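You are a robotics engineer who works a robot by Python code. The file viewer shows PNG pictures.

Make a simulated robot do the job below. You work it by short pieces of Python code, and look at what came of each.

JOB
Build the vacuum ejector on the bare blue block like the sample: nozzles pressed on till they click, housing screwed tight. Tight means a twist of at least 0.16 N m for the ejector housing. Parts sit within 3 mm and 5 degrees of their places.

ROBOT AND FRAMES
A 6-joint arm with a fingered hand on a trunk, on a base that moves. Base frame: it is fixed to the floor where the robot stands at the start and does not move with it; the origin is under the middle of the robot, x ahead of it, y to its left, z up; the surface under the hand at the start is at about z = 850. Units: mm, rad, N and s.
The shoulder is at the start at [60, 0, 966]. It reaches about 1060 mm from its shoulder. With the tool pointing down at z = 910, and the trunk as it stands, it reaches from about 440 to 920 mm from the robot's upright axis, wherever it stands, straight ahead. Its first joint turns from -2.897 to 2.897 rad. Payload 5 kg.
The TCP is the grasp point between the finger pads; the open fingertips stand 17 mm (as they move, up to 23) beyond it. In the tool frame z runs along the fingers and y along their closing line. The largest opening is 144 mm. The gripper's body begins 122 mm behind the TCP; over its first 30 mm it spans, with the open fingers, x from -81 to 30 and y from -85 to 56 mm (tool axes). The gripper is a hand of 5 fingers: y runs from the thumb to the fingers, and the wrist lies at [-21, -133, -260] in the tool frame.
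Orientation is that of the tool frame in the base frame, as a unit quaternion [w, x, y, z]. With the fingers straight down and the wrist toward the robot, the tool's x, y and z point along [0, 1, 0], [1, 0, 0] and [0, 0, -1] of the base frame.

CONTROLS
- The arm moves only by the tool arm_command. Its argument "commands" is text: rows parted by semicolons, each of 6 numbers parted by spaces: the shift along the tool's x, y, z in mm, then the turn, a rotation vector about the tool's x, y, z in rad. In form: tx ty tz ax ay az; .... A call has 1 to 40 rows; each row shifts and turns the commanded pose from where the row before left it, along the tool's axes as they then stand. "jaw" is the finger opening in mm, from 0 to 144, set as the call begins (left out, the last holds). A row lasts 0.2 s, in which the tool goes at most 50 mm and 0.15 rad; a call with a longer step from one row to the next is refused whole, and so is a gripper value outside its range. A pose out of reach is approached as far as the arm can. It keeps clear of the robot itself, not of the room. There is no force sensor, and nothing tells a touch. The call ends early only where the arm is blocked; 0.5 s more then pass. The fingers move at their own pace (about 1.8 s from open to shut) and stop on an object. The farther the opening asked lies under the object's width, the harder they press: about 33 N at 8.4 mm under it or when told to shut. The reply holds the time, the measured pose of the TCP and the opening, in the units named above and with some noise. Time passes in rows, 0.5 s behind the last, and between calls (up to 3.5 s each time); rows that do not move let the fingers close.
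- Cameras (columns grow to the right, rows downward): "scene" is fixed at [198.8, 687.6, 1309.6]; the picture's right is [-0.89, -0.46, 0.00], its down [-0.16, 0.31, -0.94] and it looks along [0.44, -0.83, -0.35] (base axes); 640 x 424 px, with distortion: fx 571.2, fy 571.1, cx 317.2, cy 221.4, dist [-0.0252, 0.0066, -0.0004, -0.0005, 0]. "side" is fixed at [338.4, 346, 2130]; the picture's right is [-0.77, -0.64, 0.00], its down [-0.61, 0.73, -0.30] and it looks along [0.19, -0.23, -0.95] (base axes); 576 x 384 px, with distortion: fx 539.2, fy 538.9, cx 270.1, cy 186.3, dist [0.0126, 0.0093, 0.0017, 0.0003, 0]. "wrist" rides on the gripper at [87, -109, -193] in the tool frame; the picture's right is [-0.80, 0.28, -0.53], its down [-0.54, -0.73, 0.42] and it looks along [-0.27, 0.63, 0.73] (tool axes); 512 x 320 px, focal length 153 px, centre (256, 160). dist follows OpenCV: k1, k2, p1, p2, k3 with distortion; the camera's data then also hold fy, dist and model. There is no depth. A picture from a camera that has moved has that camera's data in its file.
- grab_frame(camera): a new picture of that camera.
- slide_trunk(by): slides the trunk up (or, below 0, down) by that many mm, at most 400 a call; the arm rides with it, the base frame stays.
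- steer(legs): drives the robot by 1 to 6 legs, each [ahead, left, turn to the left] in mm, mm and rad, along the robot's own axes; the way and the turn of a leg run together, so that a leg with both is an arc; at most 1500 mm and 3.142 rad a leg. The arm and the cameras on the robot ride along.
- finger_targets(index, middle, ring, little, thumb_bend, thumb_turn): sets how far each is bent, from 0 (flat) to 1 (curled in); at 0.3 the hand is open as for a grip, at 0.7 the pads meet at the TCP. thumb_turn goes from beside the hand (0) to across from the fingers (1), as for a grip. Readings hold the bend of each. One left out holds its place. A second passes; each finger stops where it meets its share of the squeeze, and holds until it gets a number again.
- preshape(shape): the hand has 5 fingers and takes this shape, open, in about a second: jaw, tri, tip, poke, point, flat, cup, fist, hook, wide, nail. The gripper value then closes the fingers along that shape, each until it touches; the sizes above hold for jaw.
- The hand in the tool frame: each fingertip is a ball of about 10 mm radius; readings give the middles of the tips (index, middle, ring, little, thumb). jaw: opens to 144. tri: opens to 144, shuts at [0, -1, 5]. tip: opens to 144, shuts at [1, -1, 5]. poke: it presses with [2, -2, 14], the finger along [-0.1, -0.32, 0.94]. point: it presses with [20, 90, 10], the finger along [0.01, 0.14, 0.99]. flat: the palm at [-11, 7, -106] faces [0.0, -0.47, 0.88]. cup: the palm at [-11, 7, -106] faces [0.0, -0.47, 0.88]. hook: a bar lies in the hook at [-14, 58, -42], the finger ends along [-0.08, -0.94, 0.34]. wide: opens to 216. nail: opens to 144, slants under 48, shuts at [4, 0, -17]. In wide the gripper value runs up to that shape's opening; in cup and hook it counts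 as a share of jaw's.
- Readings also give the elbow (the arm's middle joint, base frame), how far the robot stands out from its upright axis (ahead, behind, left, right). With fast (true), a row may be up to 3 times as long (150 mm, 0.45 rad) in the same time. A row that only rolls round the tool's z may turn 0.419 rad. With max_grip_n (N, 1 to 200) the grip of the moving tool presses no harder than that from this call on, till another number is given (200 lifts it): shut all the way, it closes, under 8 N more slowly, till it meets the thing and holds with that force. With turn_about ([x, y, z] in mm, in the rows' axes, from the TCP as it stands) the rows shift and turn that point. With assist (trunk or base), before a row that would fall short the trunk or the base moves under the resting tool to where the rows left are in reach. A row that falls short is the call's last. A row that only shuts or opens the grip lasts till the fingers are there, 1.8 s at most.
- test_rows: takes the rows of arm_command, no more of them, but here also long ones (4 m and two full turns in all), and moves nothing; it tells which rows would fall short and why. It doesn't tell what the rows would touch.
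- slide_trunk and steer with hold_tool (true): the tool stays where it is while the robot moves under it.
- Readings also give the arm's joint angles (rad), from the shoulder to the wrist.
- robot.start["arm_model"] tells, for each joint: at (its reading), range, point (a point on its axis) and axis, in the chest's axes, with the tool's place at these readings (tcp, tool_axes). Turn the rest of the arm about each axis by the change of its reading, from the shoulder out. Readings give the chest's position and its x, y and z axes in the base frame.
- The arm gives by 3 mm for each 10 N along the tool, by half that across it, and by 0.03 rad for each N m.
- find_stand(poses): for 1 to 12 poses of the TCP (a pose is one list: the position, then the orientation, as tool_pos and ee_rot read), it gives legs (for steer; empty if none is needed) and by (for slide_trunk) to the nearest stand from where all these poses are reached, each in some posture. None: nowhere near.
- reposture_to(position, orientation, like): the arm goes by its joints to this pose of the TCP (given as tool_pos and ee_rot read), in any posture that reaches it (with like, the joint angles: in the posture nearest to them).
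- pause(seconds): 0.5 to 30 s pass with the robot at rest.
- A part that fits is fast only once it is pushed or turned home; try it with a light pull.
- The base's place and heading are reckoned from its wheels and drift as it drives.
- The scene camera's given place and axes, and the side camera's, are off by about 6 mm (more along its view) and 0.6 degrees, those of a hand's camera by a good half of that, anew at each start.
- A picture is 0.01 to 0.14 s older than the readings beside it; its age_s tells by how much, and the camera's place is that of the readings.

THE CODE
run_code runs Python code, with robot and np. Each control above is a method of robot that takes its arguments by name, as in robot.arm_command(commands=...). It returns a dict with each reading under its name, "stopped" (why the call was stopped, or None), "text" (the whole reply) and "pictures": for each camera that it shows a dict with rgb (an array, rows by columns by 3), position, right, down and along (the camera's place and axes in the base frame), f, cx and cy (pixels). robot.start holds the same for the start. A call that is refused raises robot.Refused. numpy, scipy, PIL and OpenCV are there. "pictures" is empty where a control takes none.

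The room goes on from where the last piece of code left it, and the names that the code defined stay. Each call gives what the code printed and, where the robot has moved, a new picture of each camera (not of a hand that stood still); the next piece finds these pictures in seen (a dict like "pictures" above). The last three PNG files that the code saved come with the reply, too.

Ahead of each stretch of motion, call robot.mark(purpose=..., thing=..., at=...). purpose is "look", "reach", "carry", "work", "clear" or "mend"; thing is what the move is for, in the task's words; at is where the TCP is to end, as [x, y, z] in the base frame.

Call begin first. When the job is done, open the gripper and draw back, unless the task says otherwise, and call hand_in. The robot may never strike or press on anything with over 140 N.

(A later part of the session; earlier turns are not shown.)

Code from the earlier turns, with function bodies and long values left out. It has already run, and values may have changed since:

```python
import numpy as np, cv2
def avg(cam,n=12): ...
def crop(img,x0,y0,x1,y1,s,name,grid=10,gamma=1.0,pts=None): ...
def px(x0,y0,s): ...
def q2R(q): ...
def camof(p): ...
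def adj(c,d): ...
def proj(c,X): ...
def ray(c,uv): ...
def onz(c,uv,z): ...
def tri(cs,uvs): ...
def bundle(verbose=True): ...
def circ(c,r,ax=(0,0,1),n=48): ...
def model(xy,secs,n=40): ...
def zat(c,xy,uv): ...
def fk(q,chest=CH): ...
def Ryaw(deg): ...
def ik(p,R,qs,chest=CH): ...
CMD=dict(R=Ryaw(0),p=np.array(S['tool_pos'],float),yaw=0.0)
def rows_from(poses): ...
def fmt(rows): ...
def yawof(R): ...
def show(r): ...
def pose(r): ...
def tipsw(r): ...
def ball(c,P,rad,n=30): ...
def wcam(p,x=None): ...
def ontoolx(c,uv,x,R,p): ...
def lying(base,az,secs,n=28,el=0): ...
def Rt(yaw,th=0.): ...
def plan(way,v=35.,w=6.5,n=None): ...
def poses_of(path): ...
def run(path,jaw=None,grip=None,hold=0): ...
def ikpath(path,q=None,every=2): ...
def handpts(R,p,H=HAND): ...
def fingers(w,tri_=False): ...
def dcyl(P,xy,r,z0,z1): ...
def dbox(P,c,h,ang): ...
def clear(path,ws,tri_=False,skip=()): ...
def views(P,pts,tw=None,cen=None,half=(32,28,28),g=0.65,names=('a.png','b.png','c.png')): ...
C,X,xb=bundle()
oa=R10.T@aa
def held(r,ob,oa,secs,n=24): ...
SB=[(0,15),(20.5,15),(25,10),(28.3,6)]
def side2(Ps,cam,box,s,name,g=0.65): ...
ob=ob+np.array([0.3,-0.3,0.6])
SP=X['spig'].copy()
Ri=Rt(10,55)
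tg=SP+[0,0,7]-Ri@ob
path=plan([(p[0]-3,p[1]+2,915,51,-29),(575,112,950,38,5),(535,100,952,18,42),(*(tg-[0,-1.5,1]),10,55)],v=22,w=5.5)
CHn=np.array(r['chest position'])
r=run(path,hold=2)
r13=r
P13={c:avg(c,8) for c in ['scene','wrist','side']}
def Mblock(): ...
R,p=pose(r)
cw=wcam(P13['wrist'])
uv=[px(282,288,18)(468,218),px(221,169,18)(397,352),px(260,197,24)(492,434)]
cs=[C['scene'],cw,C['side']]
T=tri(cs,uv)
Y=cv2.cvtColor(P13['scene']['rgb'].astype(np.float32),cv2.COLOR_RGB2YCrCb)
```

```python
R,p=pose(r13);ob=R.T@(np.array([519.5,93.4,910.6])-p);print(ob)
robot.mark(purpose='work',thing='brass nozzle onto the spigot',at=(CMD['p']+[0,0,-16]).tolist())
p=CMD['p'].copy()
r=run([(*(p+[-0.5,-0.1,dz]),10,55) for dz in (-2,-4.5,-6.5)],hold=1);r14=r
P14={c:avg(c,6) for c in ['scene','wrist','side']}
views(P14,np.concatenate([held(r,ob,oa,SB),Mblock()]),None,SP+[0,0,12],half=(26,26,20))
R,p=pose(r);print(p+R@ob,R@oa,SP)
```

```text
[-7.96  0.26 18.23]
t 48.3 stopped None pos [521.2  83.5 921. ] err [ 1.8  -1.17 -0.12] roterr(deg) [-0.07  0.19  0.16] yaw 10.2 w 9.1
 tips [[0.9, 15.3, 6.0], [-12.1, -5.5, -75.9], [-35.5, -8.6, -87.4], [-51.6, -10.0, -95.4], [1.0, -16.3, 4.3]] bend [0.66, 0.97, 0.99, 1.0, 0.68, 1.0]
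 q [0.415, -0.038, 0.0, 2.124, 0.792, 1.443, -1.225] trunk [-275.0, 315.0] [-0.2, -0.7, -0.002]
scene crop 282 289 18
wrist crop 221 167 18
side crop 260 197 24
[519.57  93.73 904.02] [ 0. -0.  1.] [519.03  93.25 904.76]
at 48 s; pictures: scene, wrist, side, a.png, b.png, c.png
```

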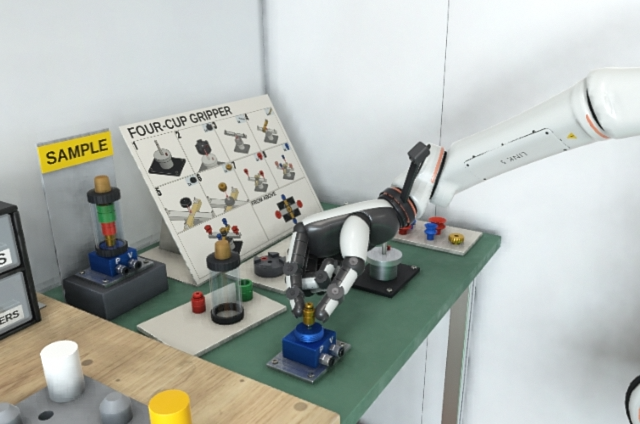

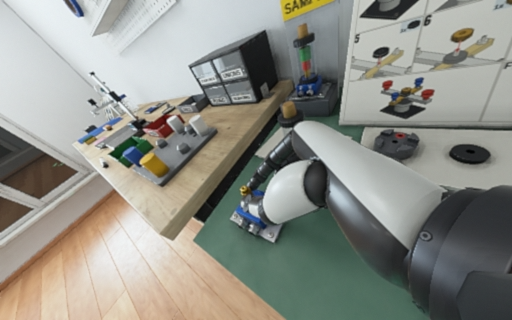

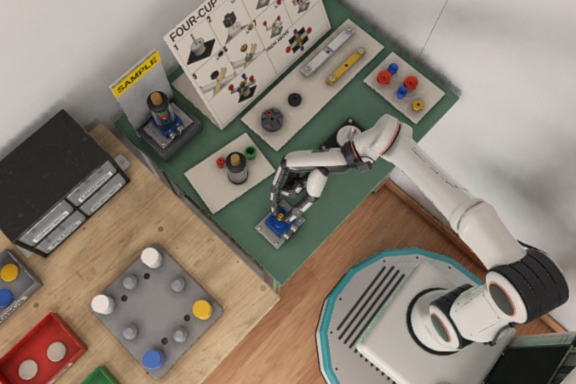

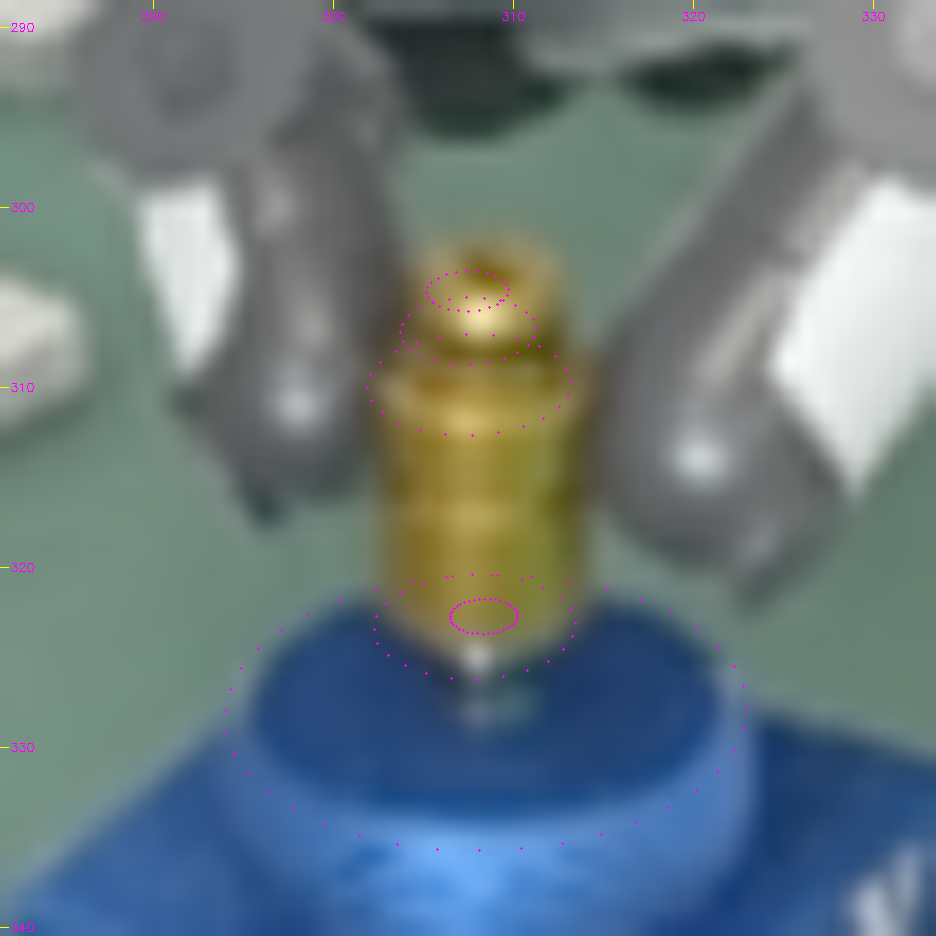

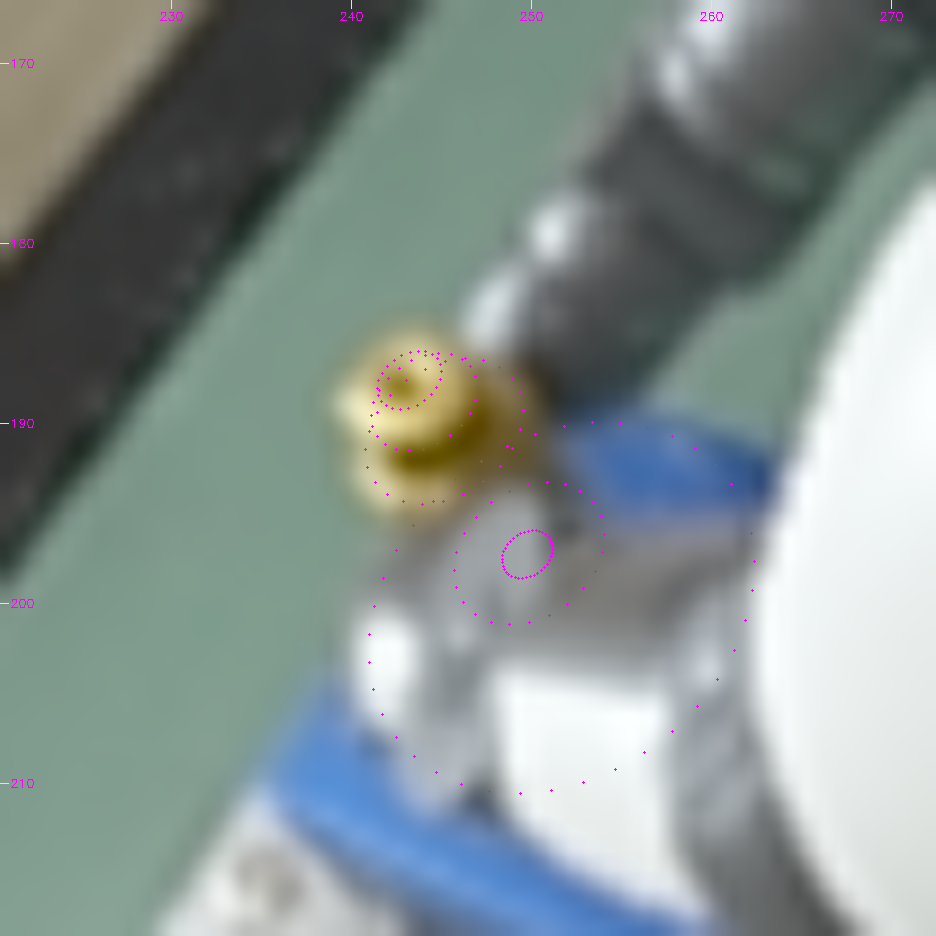

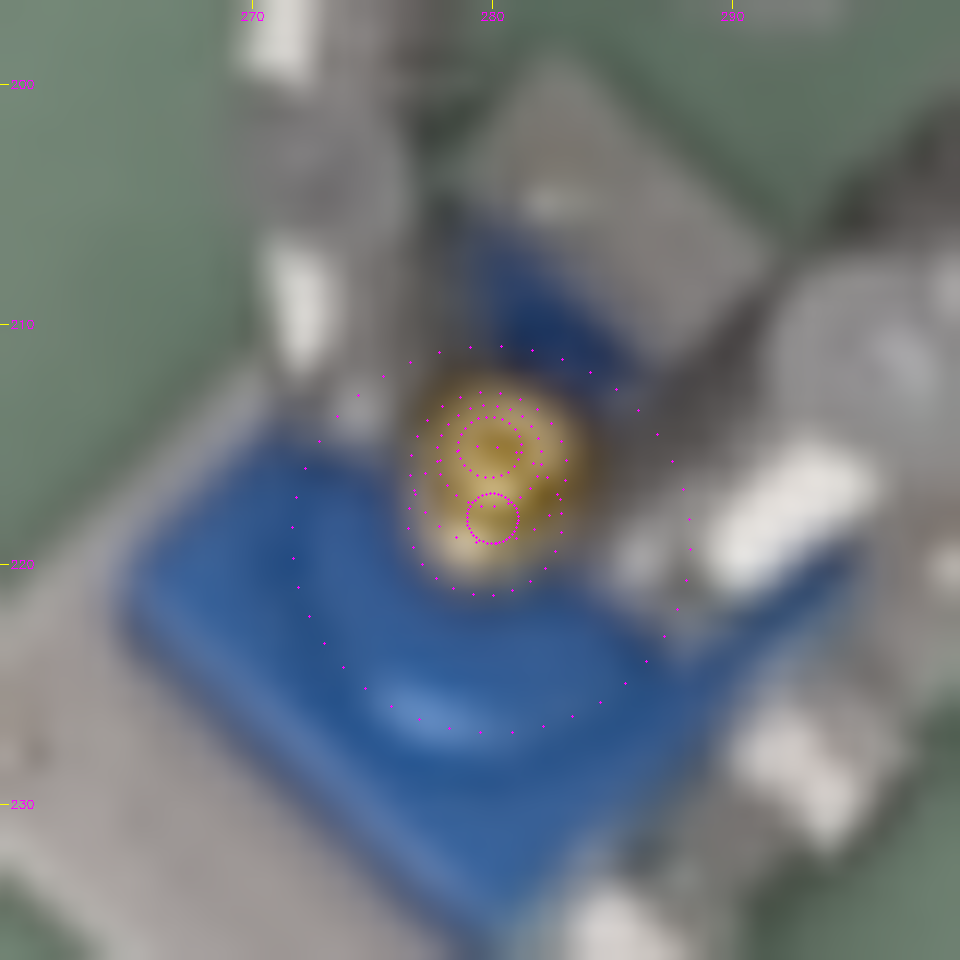

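```python
p=CMD['p'].copy()
r=run([(*(p+[0,0,dz]),10,55) for dz in (-1.5,-3,-4.5,-6)],hold=1);r15=r
P15={c:avg(c,6) for c in ['scene','wrist','side']}
views(P15,np.concatenate([held(r,ob,oa,SB),Mblock()]),None,SP+[0,0,12],half=(26,26,20))
R,p=pose(r);print(p+R@ob,R@oa,SP)
```

```text
t 49.8 stopped None pos [521.1  82.5 917.6] err [ 1.7  -2.17  2.48] roterr(deg) [0.04 0.17 0.06] yaw 10.1 w 7.9
 tips [[1.4, 15.1, 5.4], [-11.7, -4.2, -77.9], [-35.9, -8.3, -88.4], [-52.3, -9.7, -96.3], [0.6, -15.5, 4.1]] bend [0.66, 0.98, 1.0, 1.0, 0.68, 1.0]
 q [0.415, -0.031, 0.0, 2.129, 0.799, 1.44, -1.237] trunk [-275.0, 315.0] [-0.2, -0.7, -0.002]
scene crop 282 289 18
wrist crop 219 166 18
side crop 260 197 24
[519.49  92.76 900.64] [ 0. -0.  1.] [519.03  93.25 904.76]
at 50 s; pictures: scene, wrist, side, a.png, b.png, c.png
```

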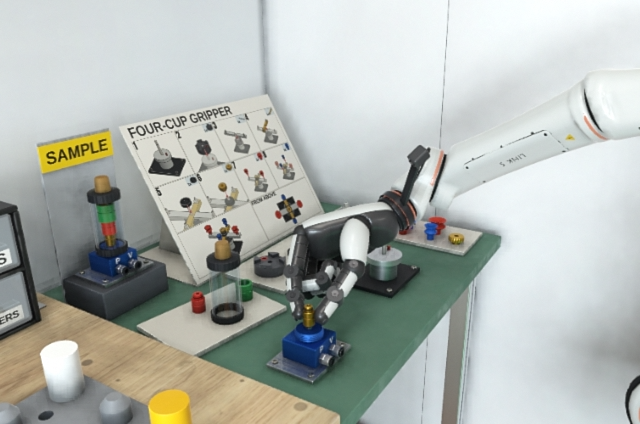

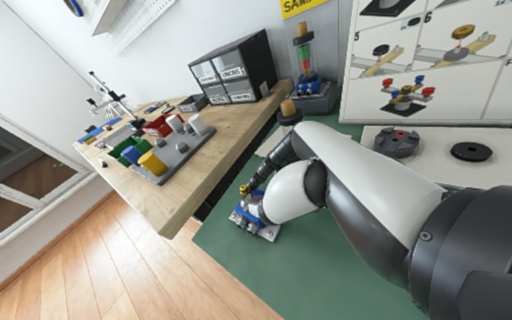

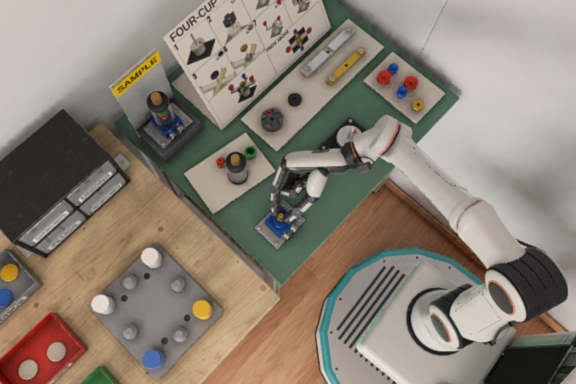

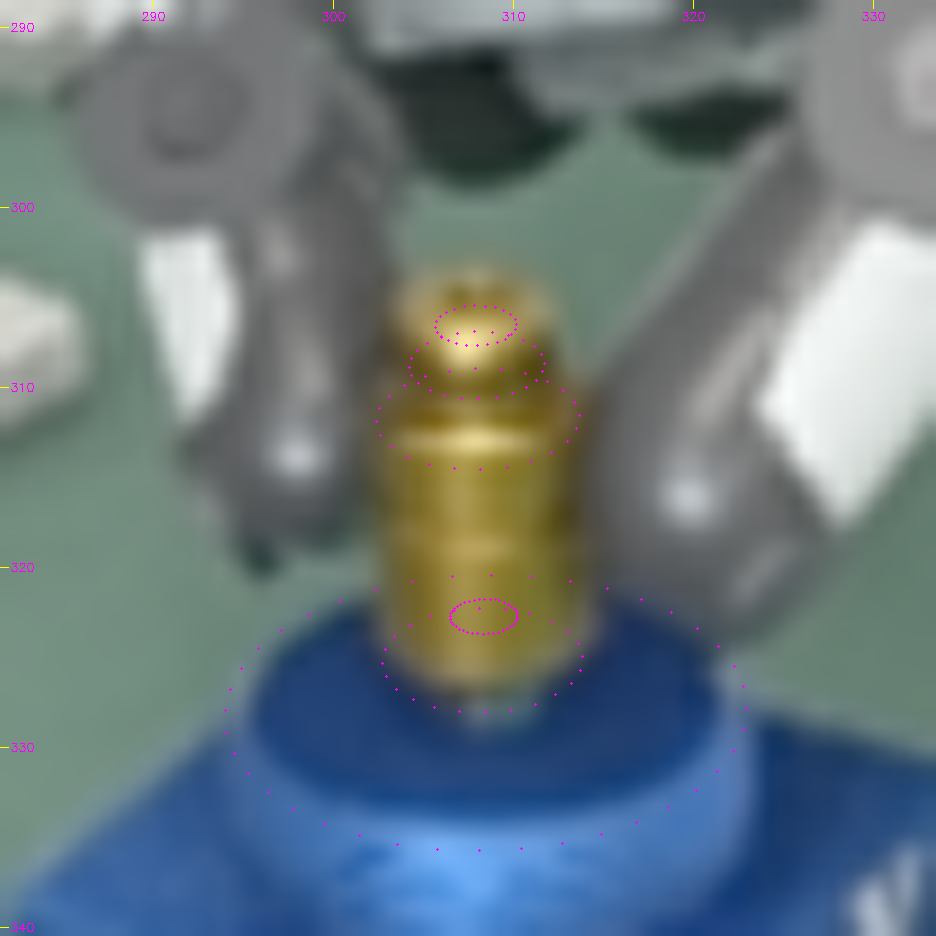

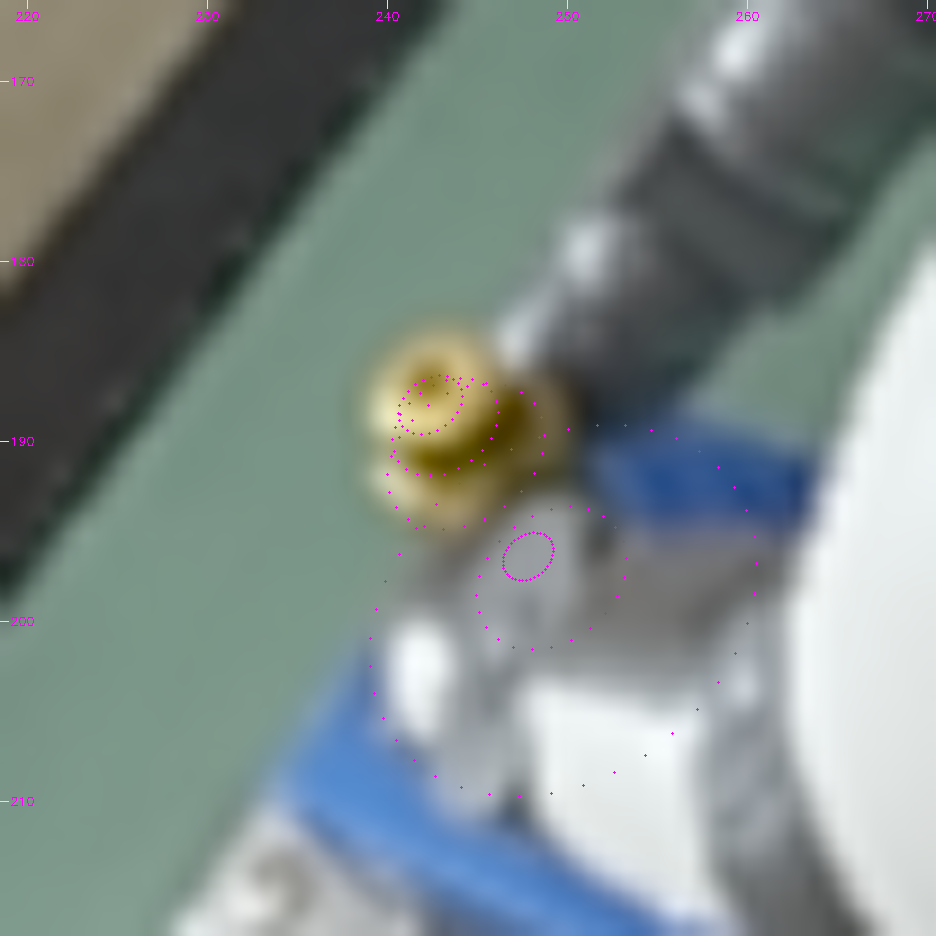

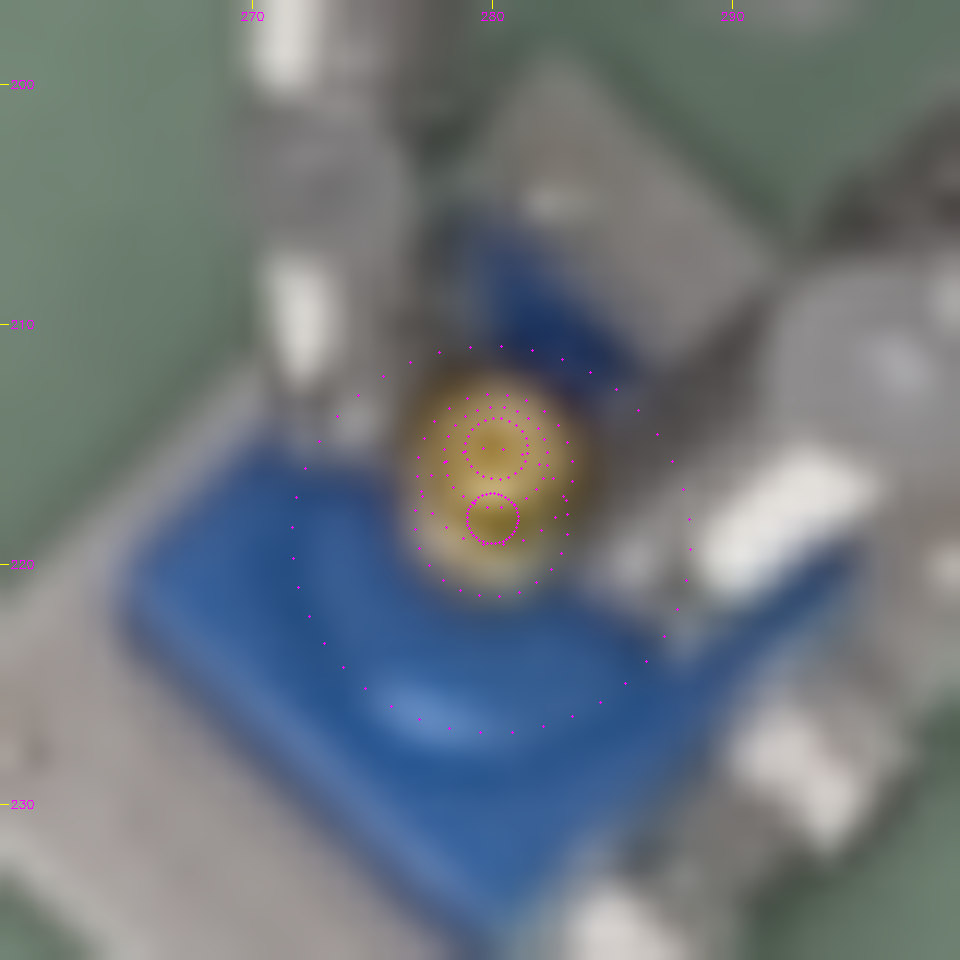

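```python
p=CMD['p'].copy()
r=run([(*(p+[0,0,dz]),10,55) for dz in (0,0,0,-1,-2,-3,-4)],grip=13,hold=1);r16=r
P16={c:avg(c,6) for c in ['scene','wrist','side']}
views(P16,np.concatenate([model(SP,[(897.3+z,d) for z,d in SB],24),Mblock()]),None,SP+[0,0,12],half=(26,26,20))
R,p=pose(r);print(p+R@ob,R@oa,SP)
```

```text
t 51.5 stopped None pos [520.6  82.7 914.8] err [ 1.2  -1.97  3.68] roterr(deg) [ 0.06  0.02 -0.02] yaw 10.0 w 8.2
 tips [[1.5, 13.9, 5.9], [-12.4, -3.0, -83.0], [-35.8, -5.8, -93.6], [-52.4, -8.3, -99.7], [0.3, -15.0, 4.2]] bend [0.67, 1.0, 1.0, 1.0, 0.68, 1.0]
 q [0.415, -0.026, 0.0, 2.131, 0.805, 1.438, -1.243] trunk [-275.0, 315.0] [-0.2, -0.7, -0.002]
scene crop 282 289 18
wrist crop 218 166 18
side crop 260 197 24
[519.05  92.97 897.84] [-0. -0.  1.] [519.03  93.25 904.76]
at 52 s; pictures: scene, wrist, side, a.png, b.png, c.png
```

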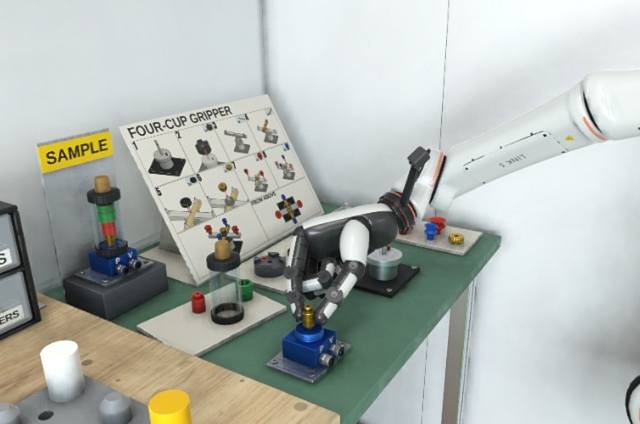

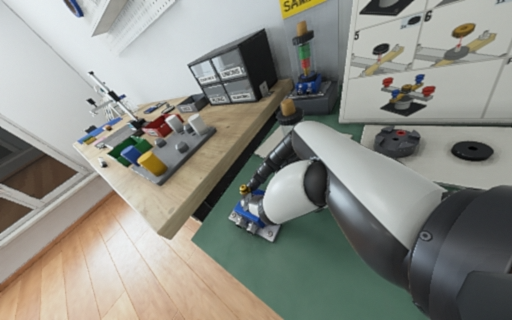

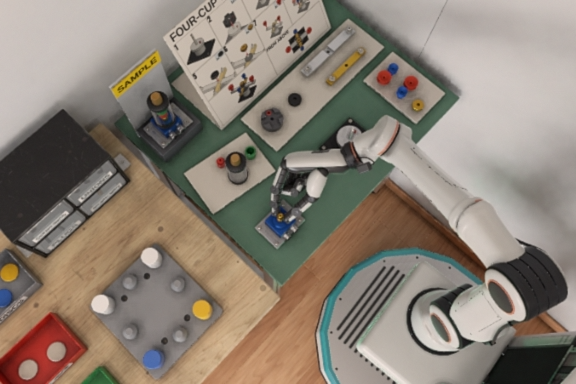

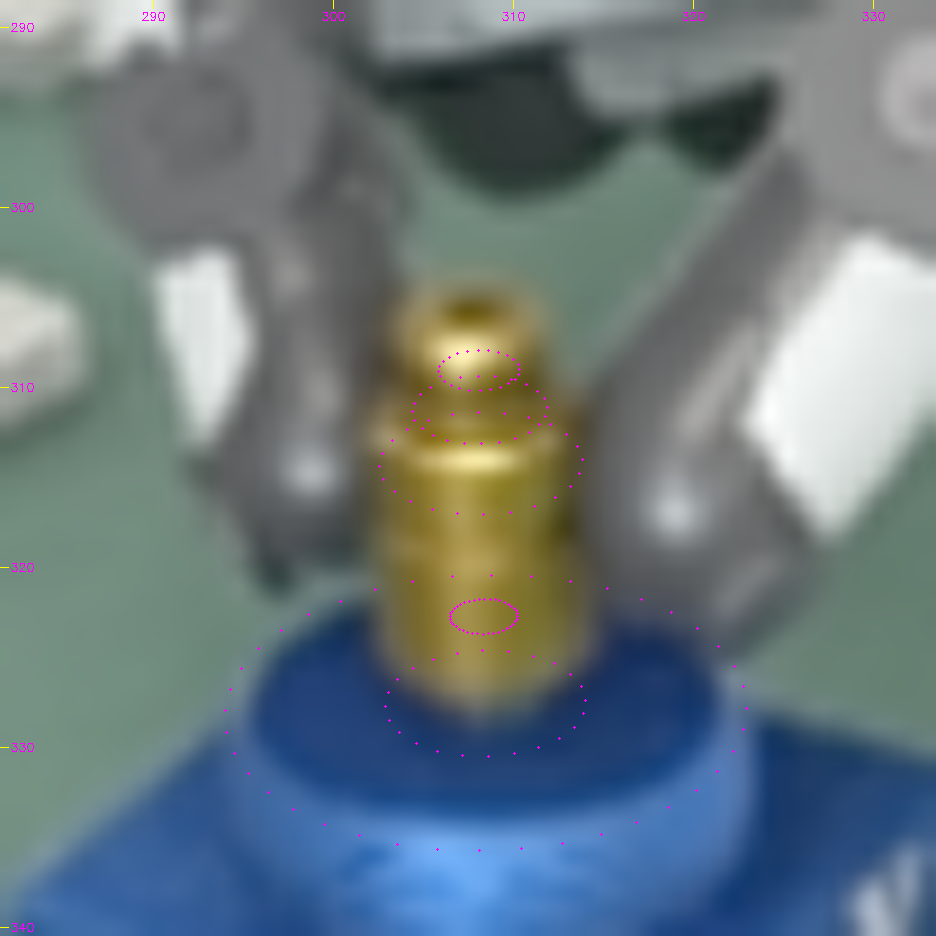

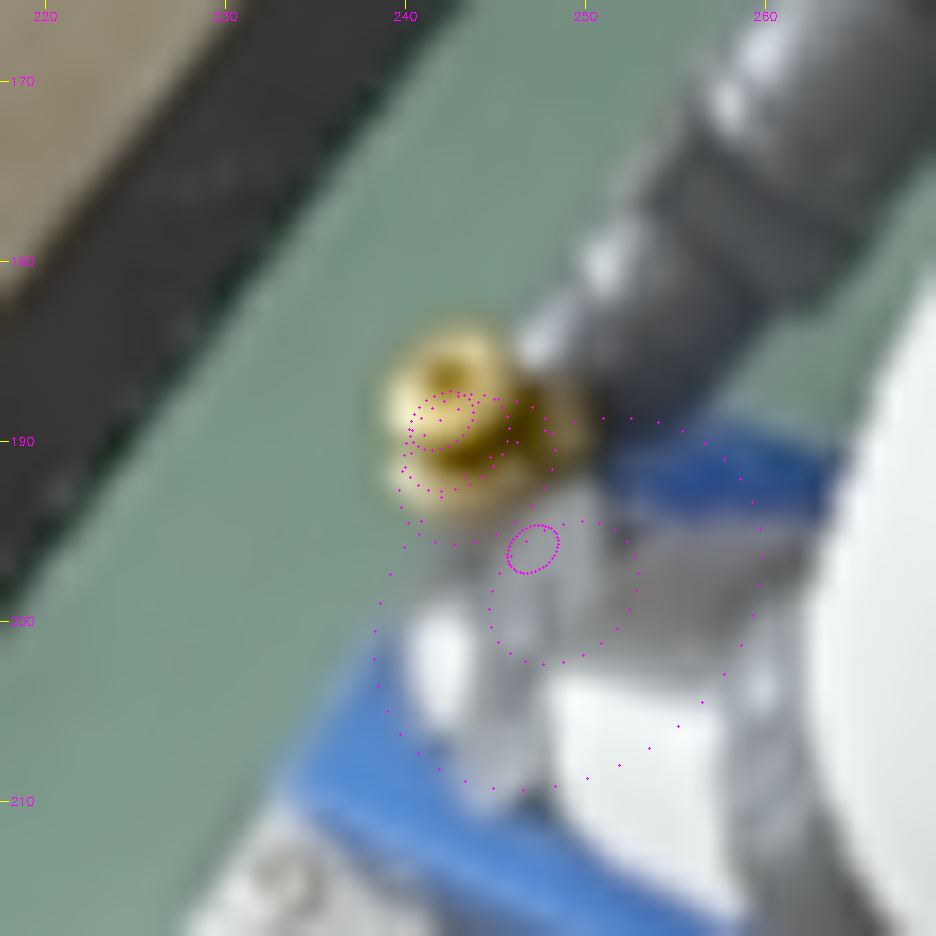

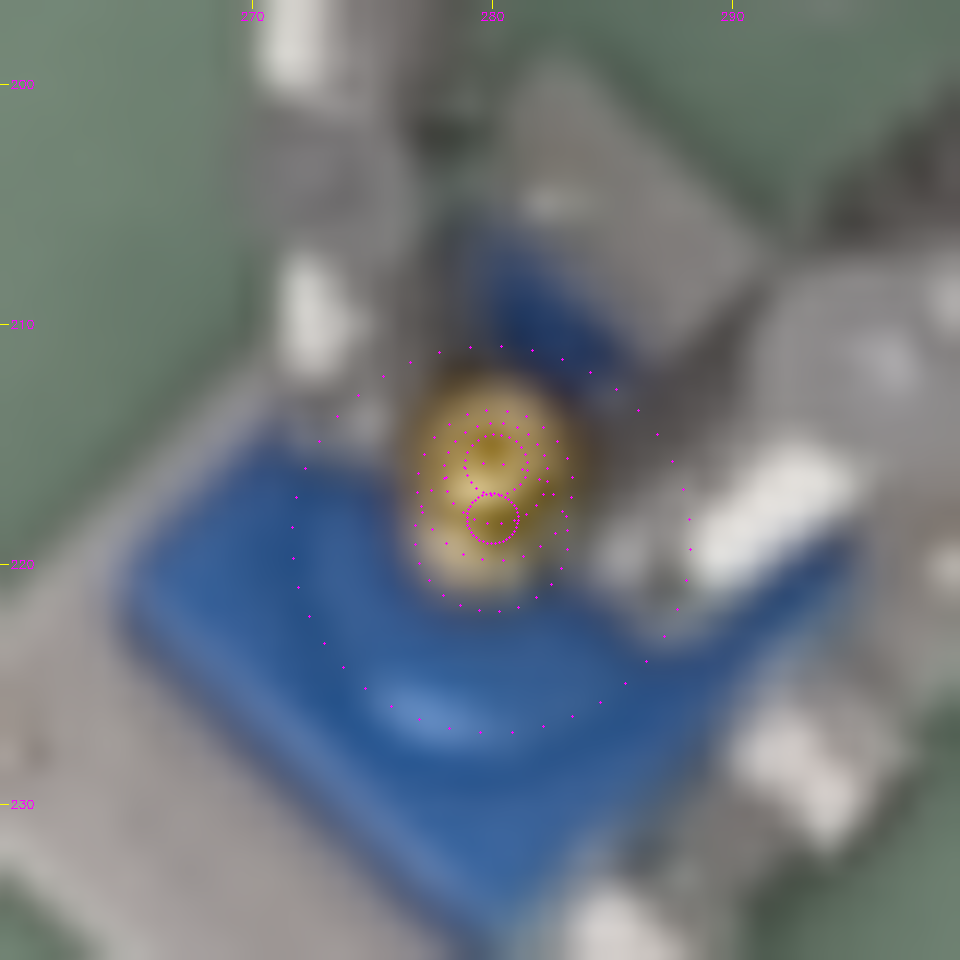

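```python
p=CMD['p'].copy()
r=run([(*(p+[0,0,dz]),10,55) for dz in (0,0,-1,-2,-3,-4,-5)],grip=20,hold=1);r17=r
P17={c:avg(c,6) for c in ['scene','wrist','side']}
views(P17,np.concatenate([model(SP,[(897.8+z,d) for z,d in SB],24),Mblock()]),None,SP+[0,0,12],half=(26,26,20))
R,p=pose(r);print(p+R@ob,R@oa,SP)
```

```text
t 53.2 stopped None pos [520.7  81.6 912.2] err [ 1.3  -3.07  6.08] roterr(deg) [ 0.06  0.02 -0.02] yaw 10.0 w 7.7
 tips [[1.6, 13.8, 6.2], [-13.0, -3.0, -83.1], [-35.8, -5.8, -93.6], [-52.4, -8.3, -99.7], [2.3, -14.1, 3.8]] bend [0.67, 1.0, 1.0, 1.0, 0.68, 1.0]
 q [0.417, -0.023, 0.0, 2.138, 0.81, 1.435, -1.253] trunk [-275.0, 315.0] [-0.2, -0.7, -0.002]
scene crop 282 289 18
wrist crop 218 164 18
side crop 260 197 24
[519.15  91.87 895.24] [-0. -0.  1.] [519.03  93.25 904.76]
at 53 s; pictures: scene, wrist, side, a.png, b.png, c.png
```

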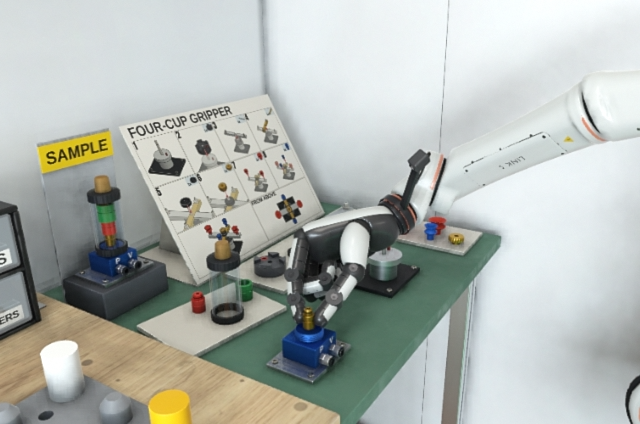

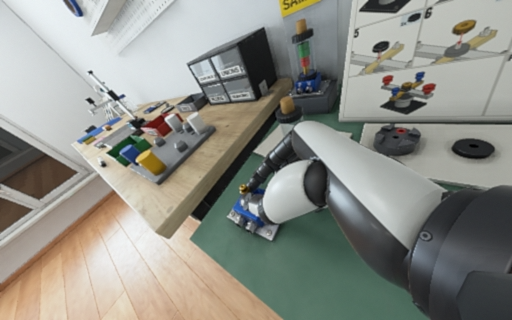

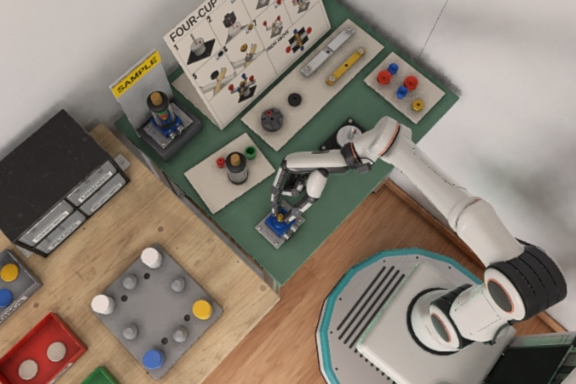

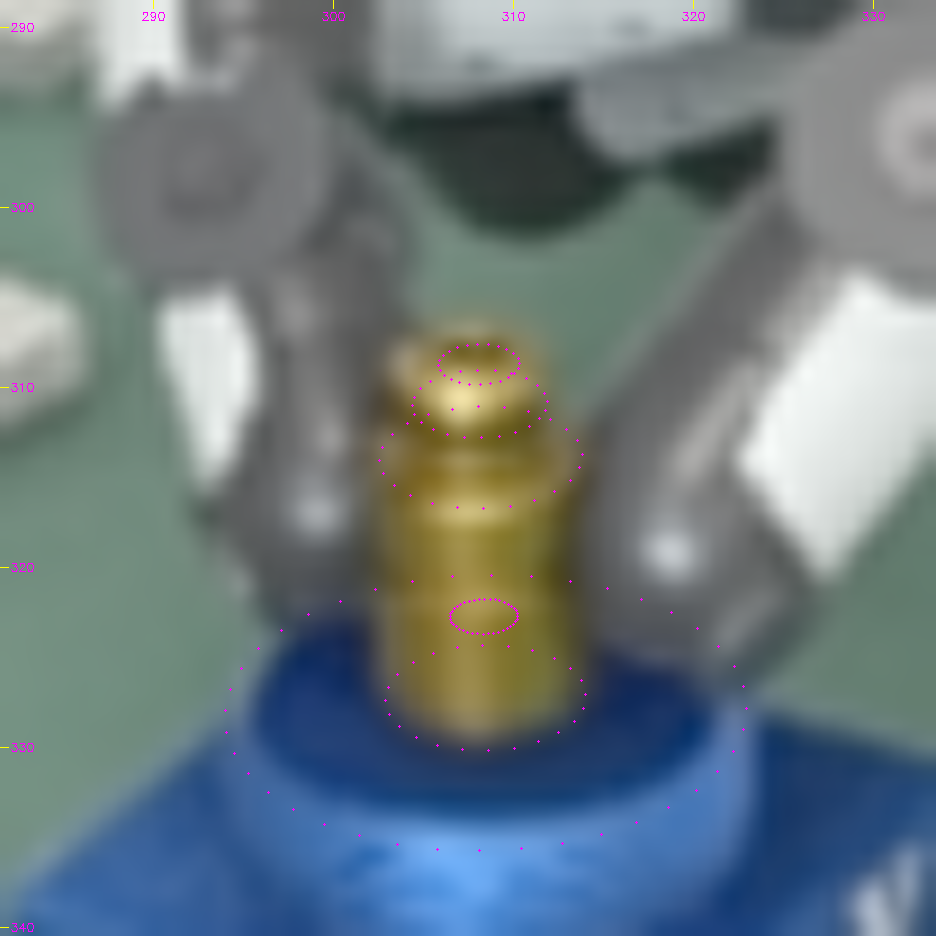

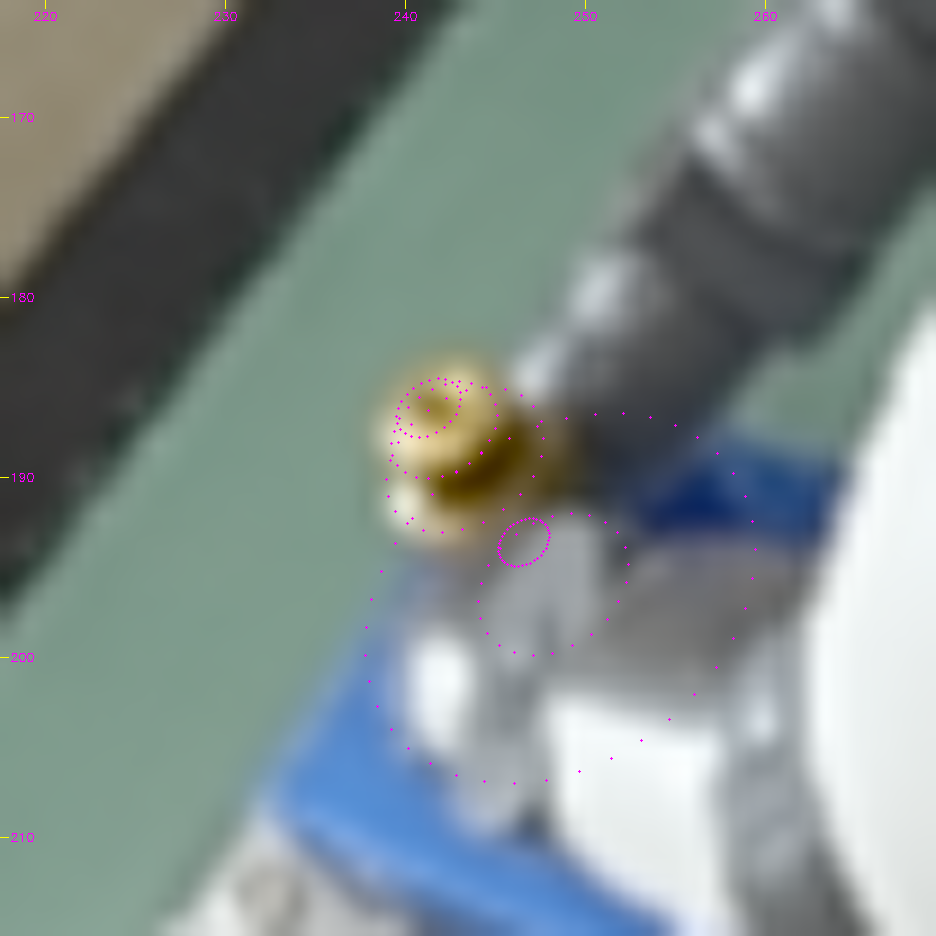

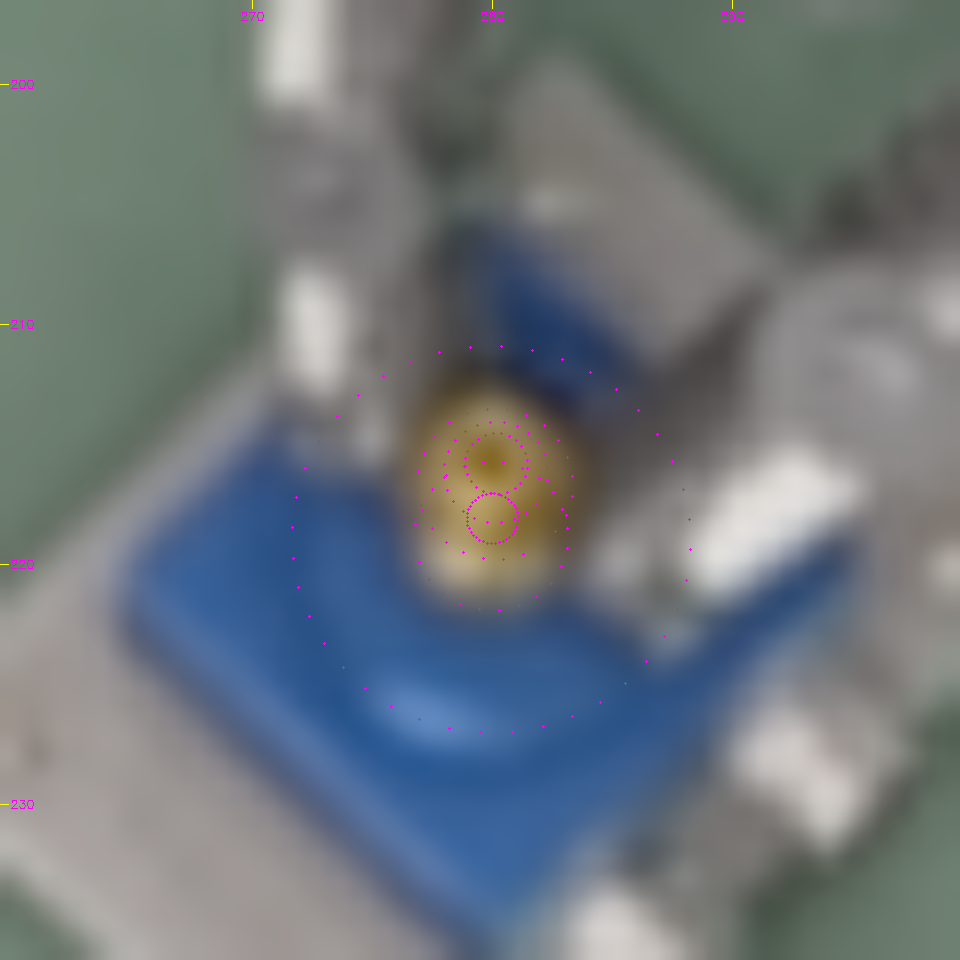

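```python
p=CMD['p'].copy()
r=run([(*(p+[0,0,dz]),10,55) for dz in (-1,-2)],hold=0);r18=r
P18={c:avg(c,6) for c in ['scene']}
side2([P16,P17,P18],'scene',(294,300,322,338),15,'a.png')
```

```text
t 54.0 stopped None pos [521.2  82.3 910.1] err [ 1.8  -2.37  5.98] roterr(deg) [ 0.06  0.02 -0.02] yaw 10.0 w 7.8
 tips [[1.6, 13.8, 6.2], [-13.0, -3.0, -83.1], [-35.8, -5.8, -93.6], [-52.4, -8.3, -99.7], [2.4, -13.7, 4.2]] bend [0.67, 1.0, 1.0, 1.0, 0.68, 1.0]
 q [0.417, -0.019, 0.0, 2.138, 0.812, 1.435, -1.255] trunk [-275.0, 315.0] [-0.2, -0.7, -0.002]
at 54 s; pictures: scene, wrist, side, a.png
```

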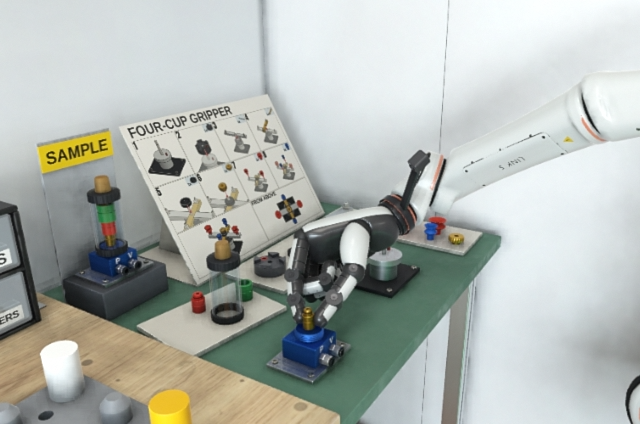

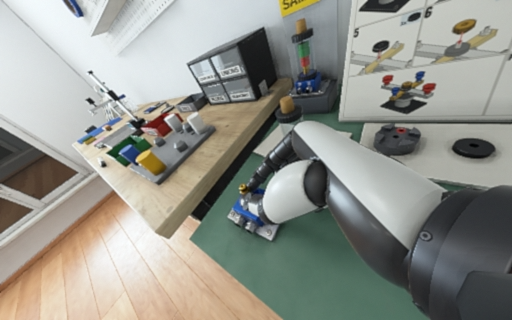

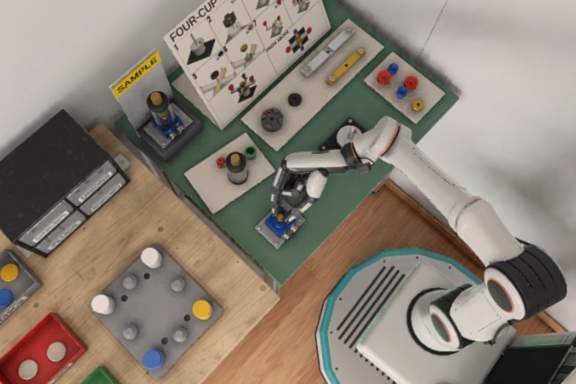

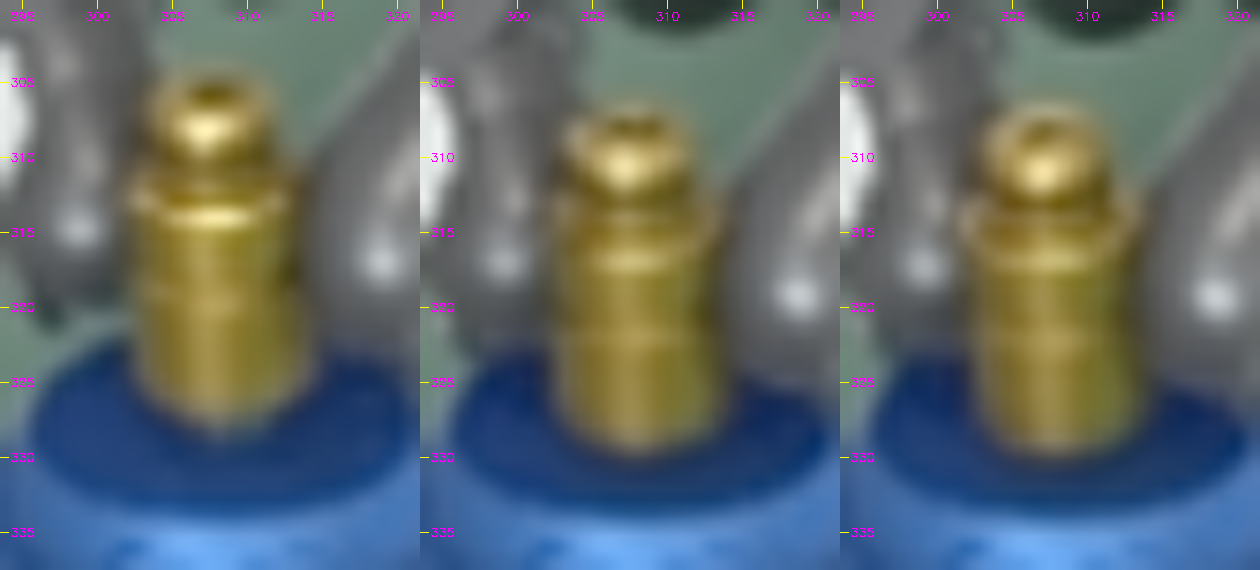

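```python
p=CMD['p'].copy()
r=run([(*(p+[0,0,dz]),10,55) for dz in (3,6,8.5,10,11)],grip=7,hold=1);r19=r
P19={c:avg(c,6) for c in ['scene']}
side2([P17,P18,P19],'scene',(294,300,322,338),15,'a.png')
```

```text
t 55.4 stopped None pos [519.5  83.9 915. ] err [ 0.1  -0.77 -0.12] roterr(deg) [-0.25  0.21  0.09] yaw 10.1 w 6.5
 tips [[1.4, 13.5, 6.0], [-13.0, -3.0, -83.1], [-35.8, -5.8, -93.6], [-52.4, -8.3, -99.7], [-1.6, -14.9, 3.6]] bend [0.66, 1.0, 1.0, 1.0, 0.68, 1.0]
 q [0.414, -0.031, 0.0, 2.135, 0.801, 1.435, -1.237] trunk [-275.0, 315.0] [-0.2, -0.7, -0.002]
at 55 s; pictures: scene, wrist, side, a.png
```

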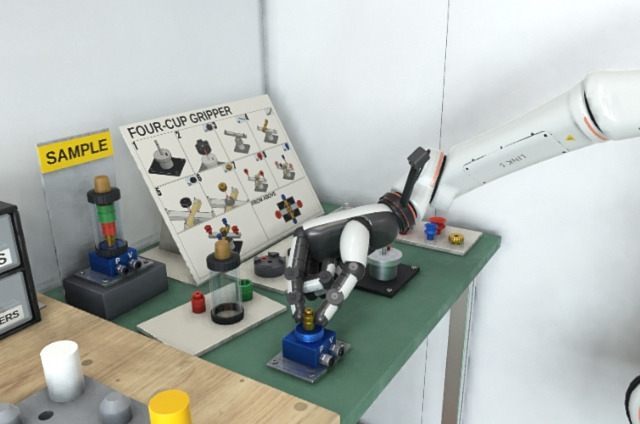

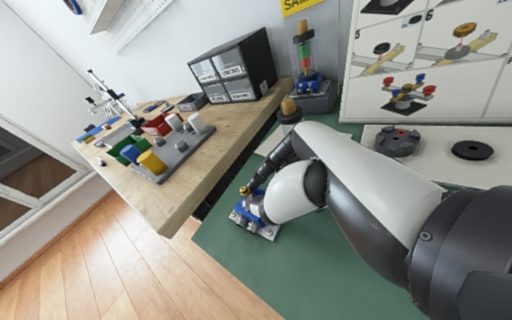

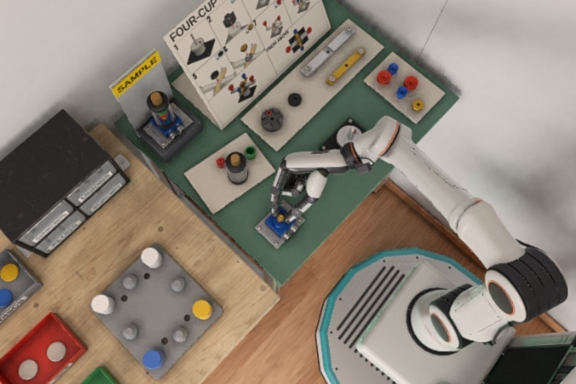

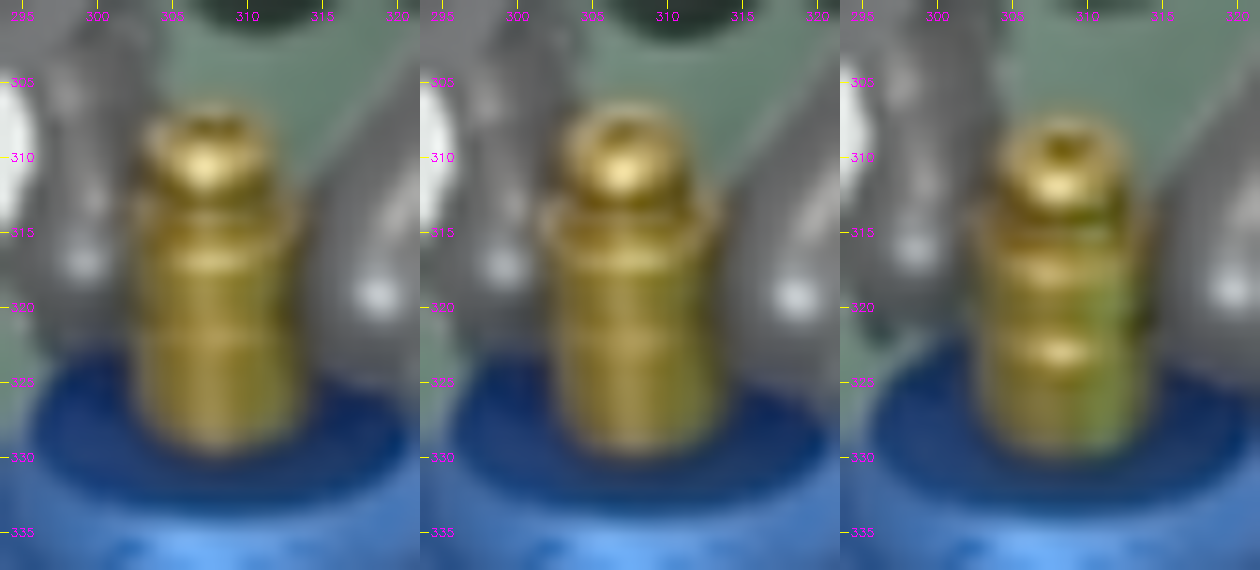

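```python
p=CMD['p'].copy()
r=run([(*(p+[0,0,dz]),10,55) for dz in (1.5,3)],hold=1);r20=r
P20={c:avg(c,6) for c in ['scene']}
side2([P18,P19,P20],'scene',(294,300,322,338),15,'a.png')
```

```text
t 56.1 stopped None pos [521.   83.8 916.6] err [ 1.6  -0.87 -1.52] roterr(deg) [-0.21  0.18  0.17] yaw 10.2 w 6.8
 tips [[1.4, 13.5, 6.0], [-11.2, -3.4, -82.8], [-35.8, -5.8, -93.6], [-52.4, -8.3, -99.7], [-1.9, -13.6, 4.4]] bend [0.66, 1.0, 1.0, 1.0, 0.68, 1.0]
 q [0.414, -0.035, 0.0, 2.131, 0.798, 1.436, -1.234] trunk [-275.0, 315.0] [-0.2, -0.7, -0.002]
at 56 s; pictures: scene, wrist, side, a.png
```

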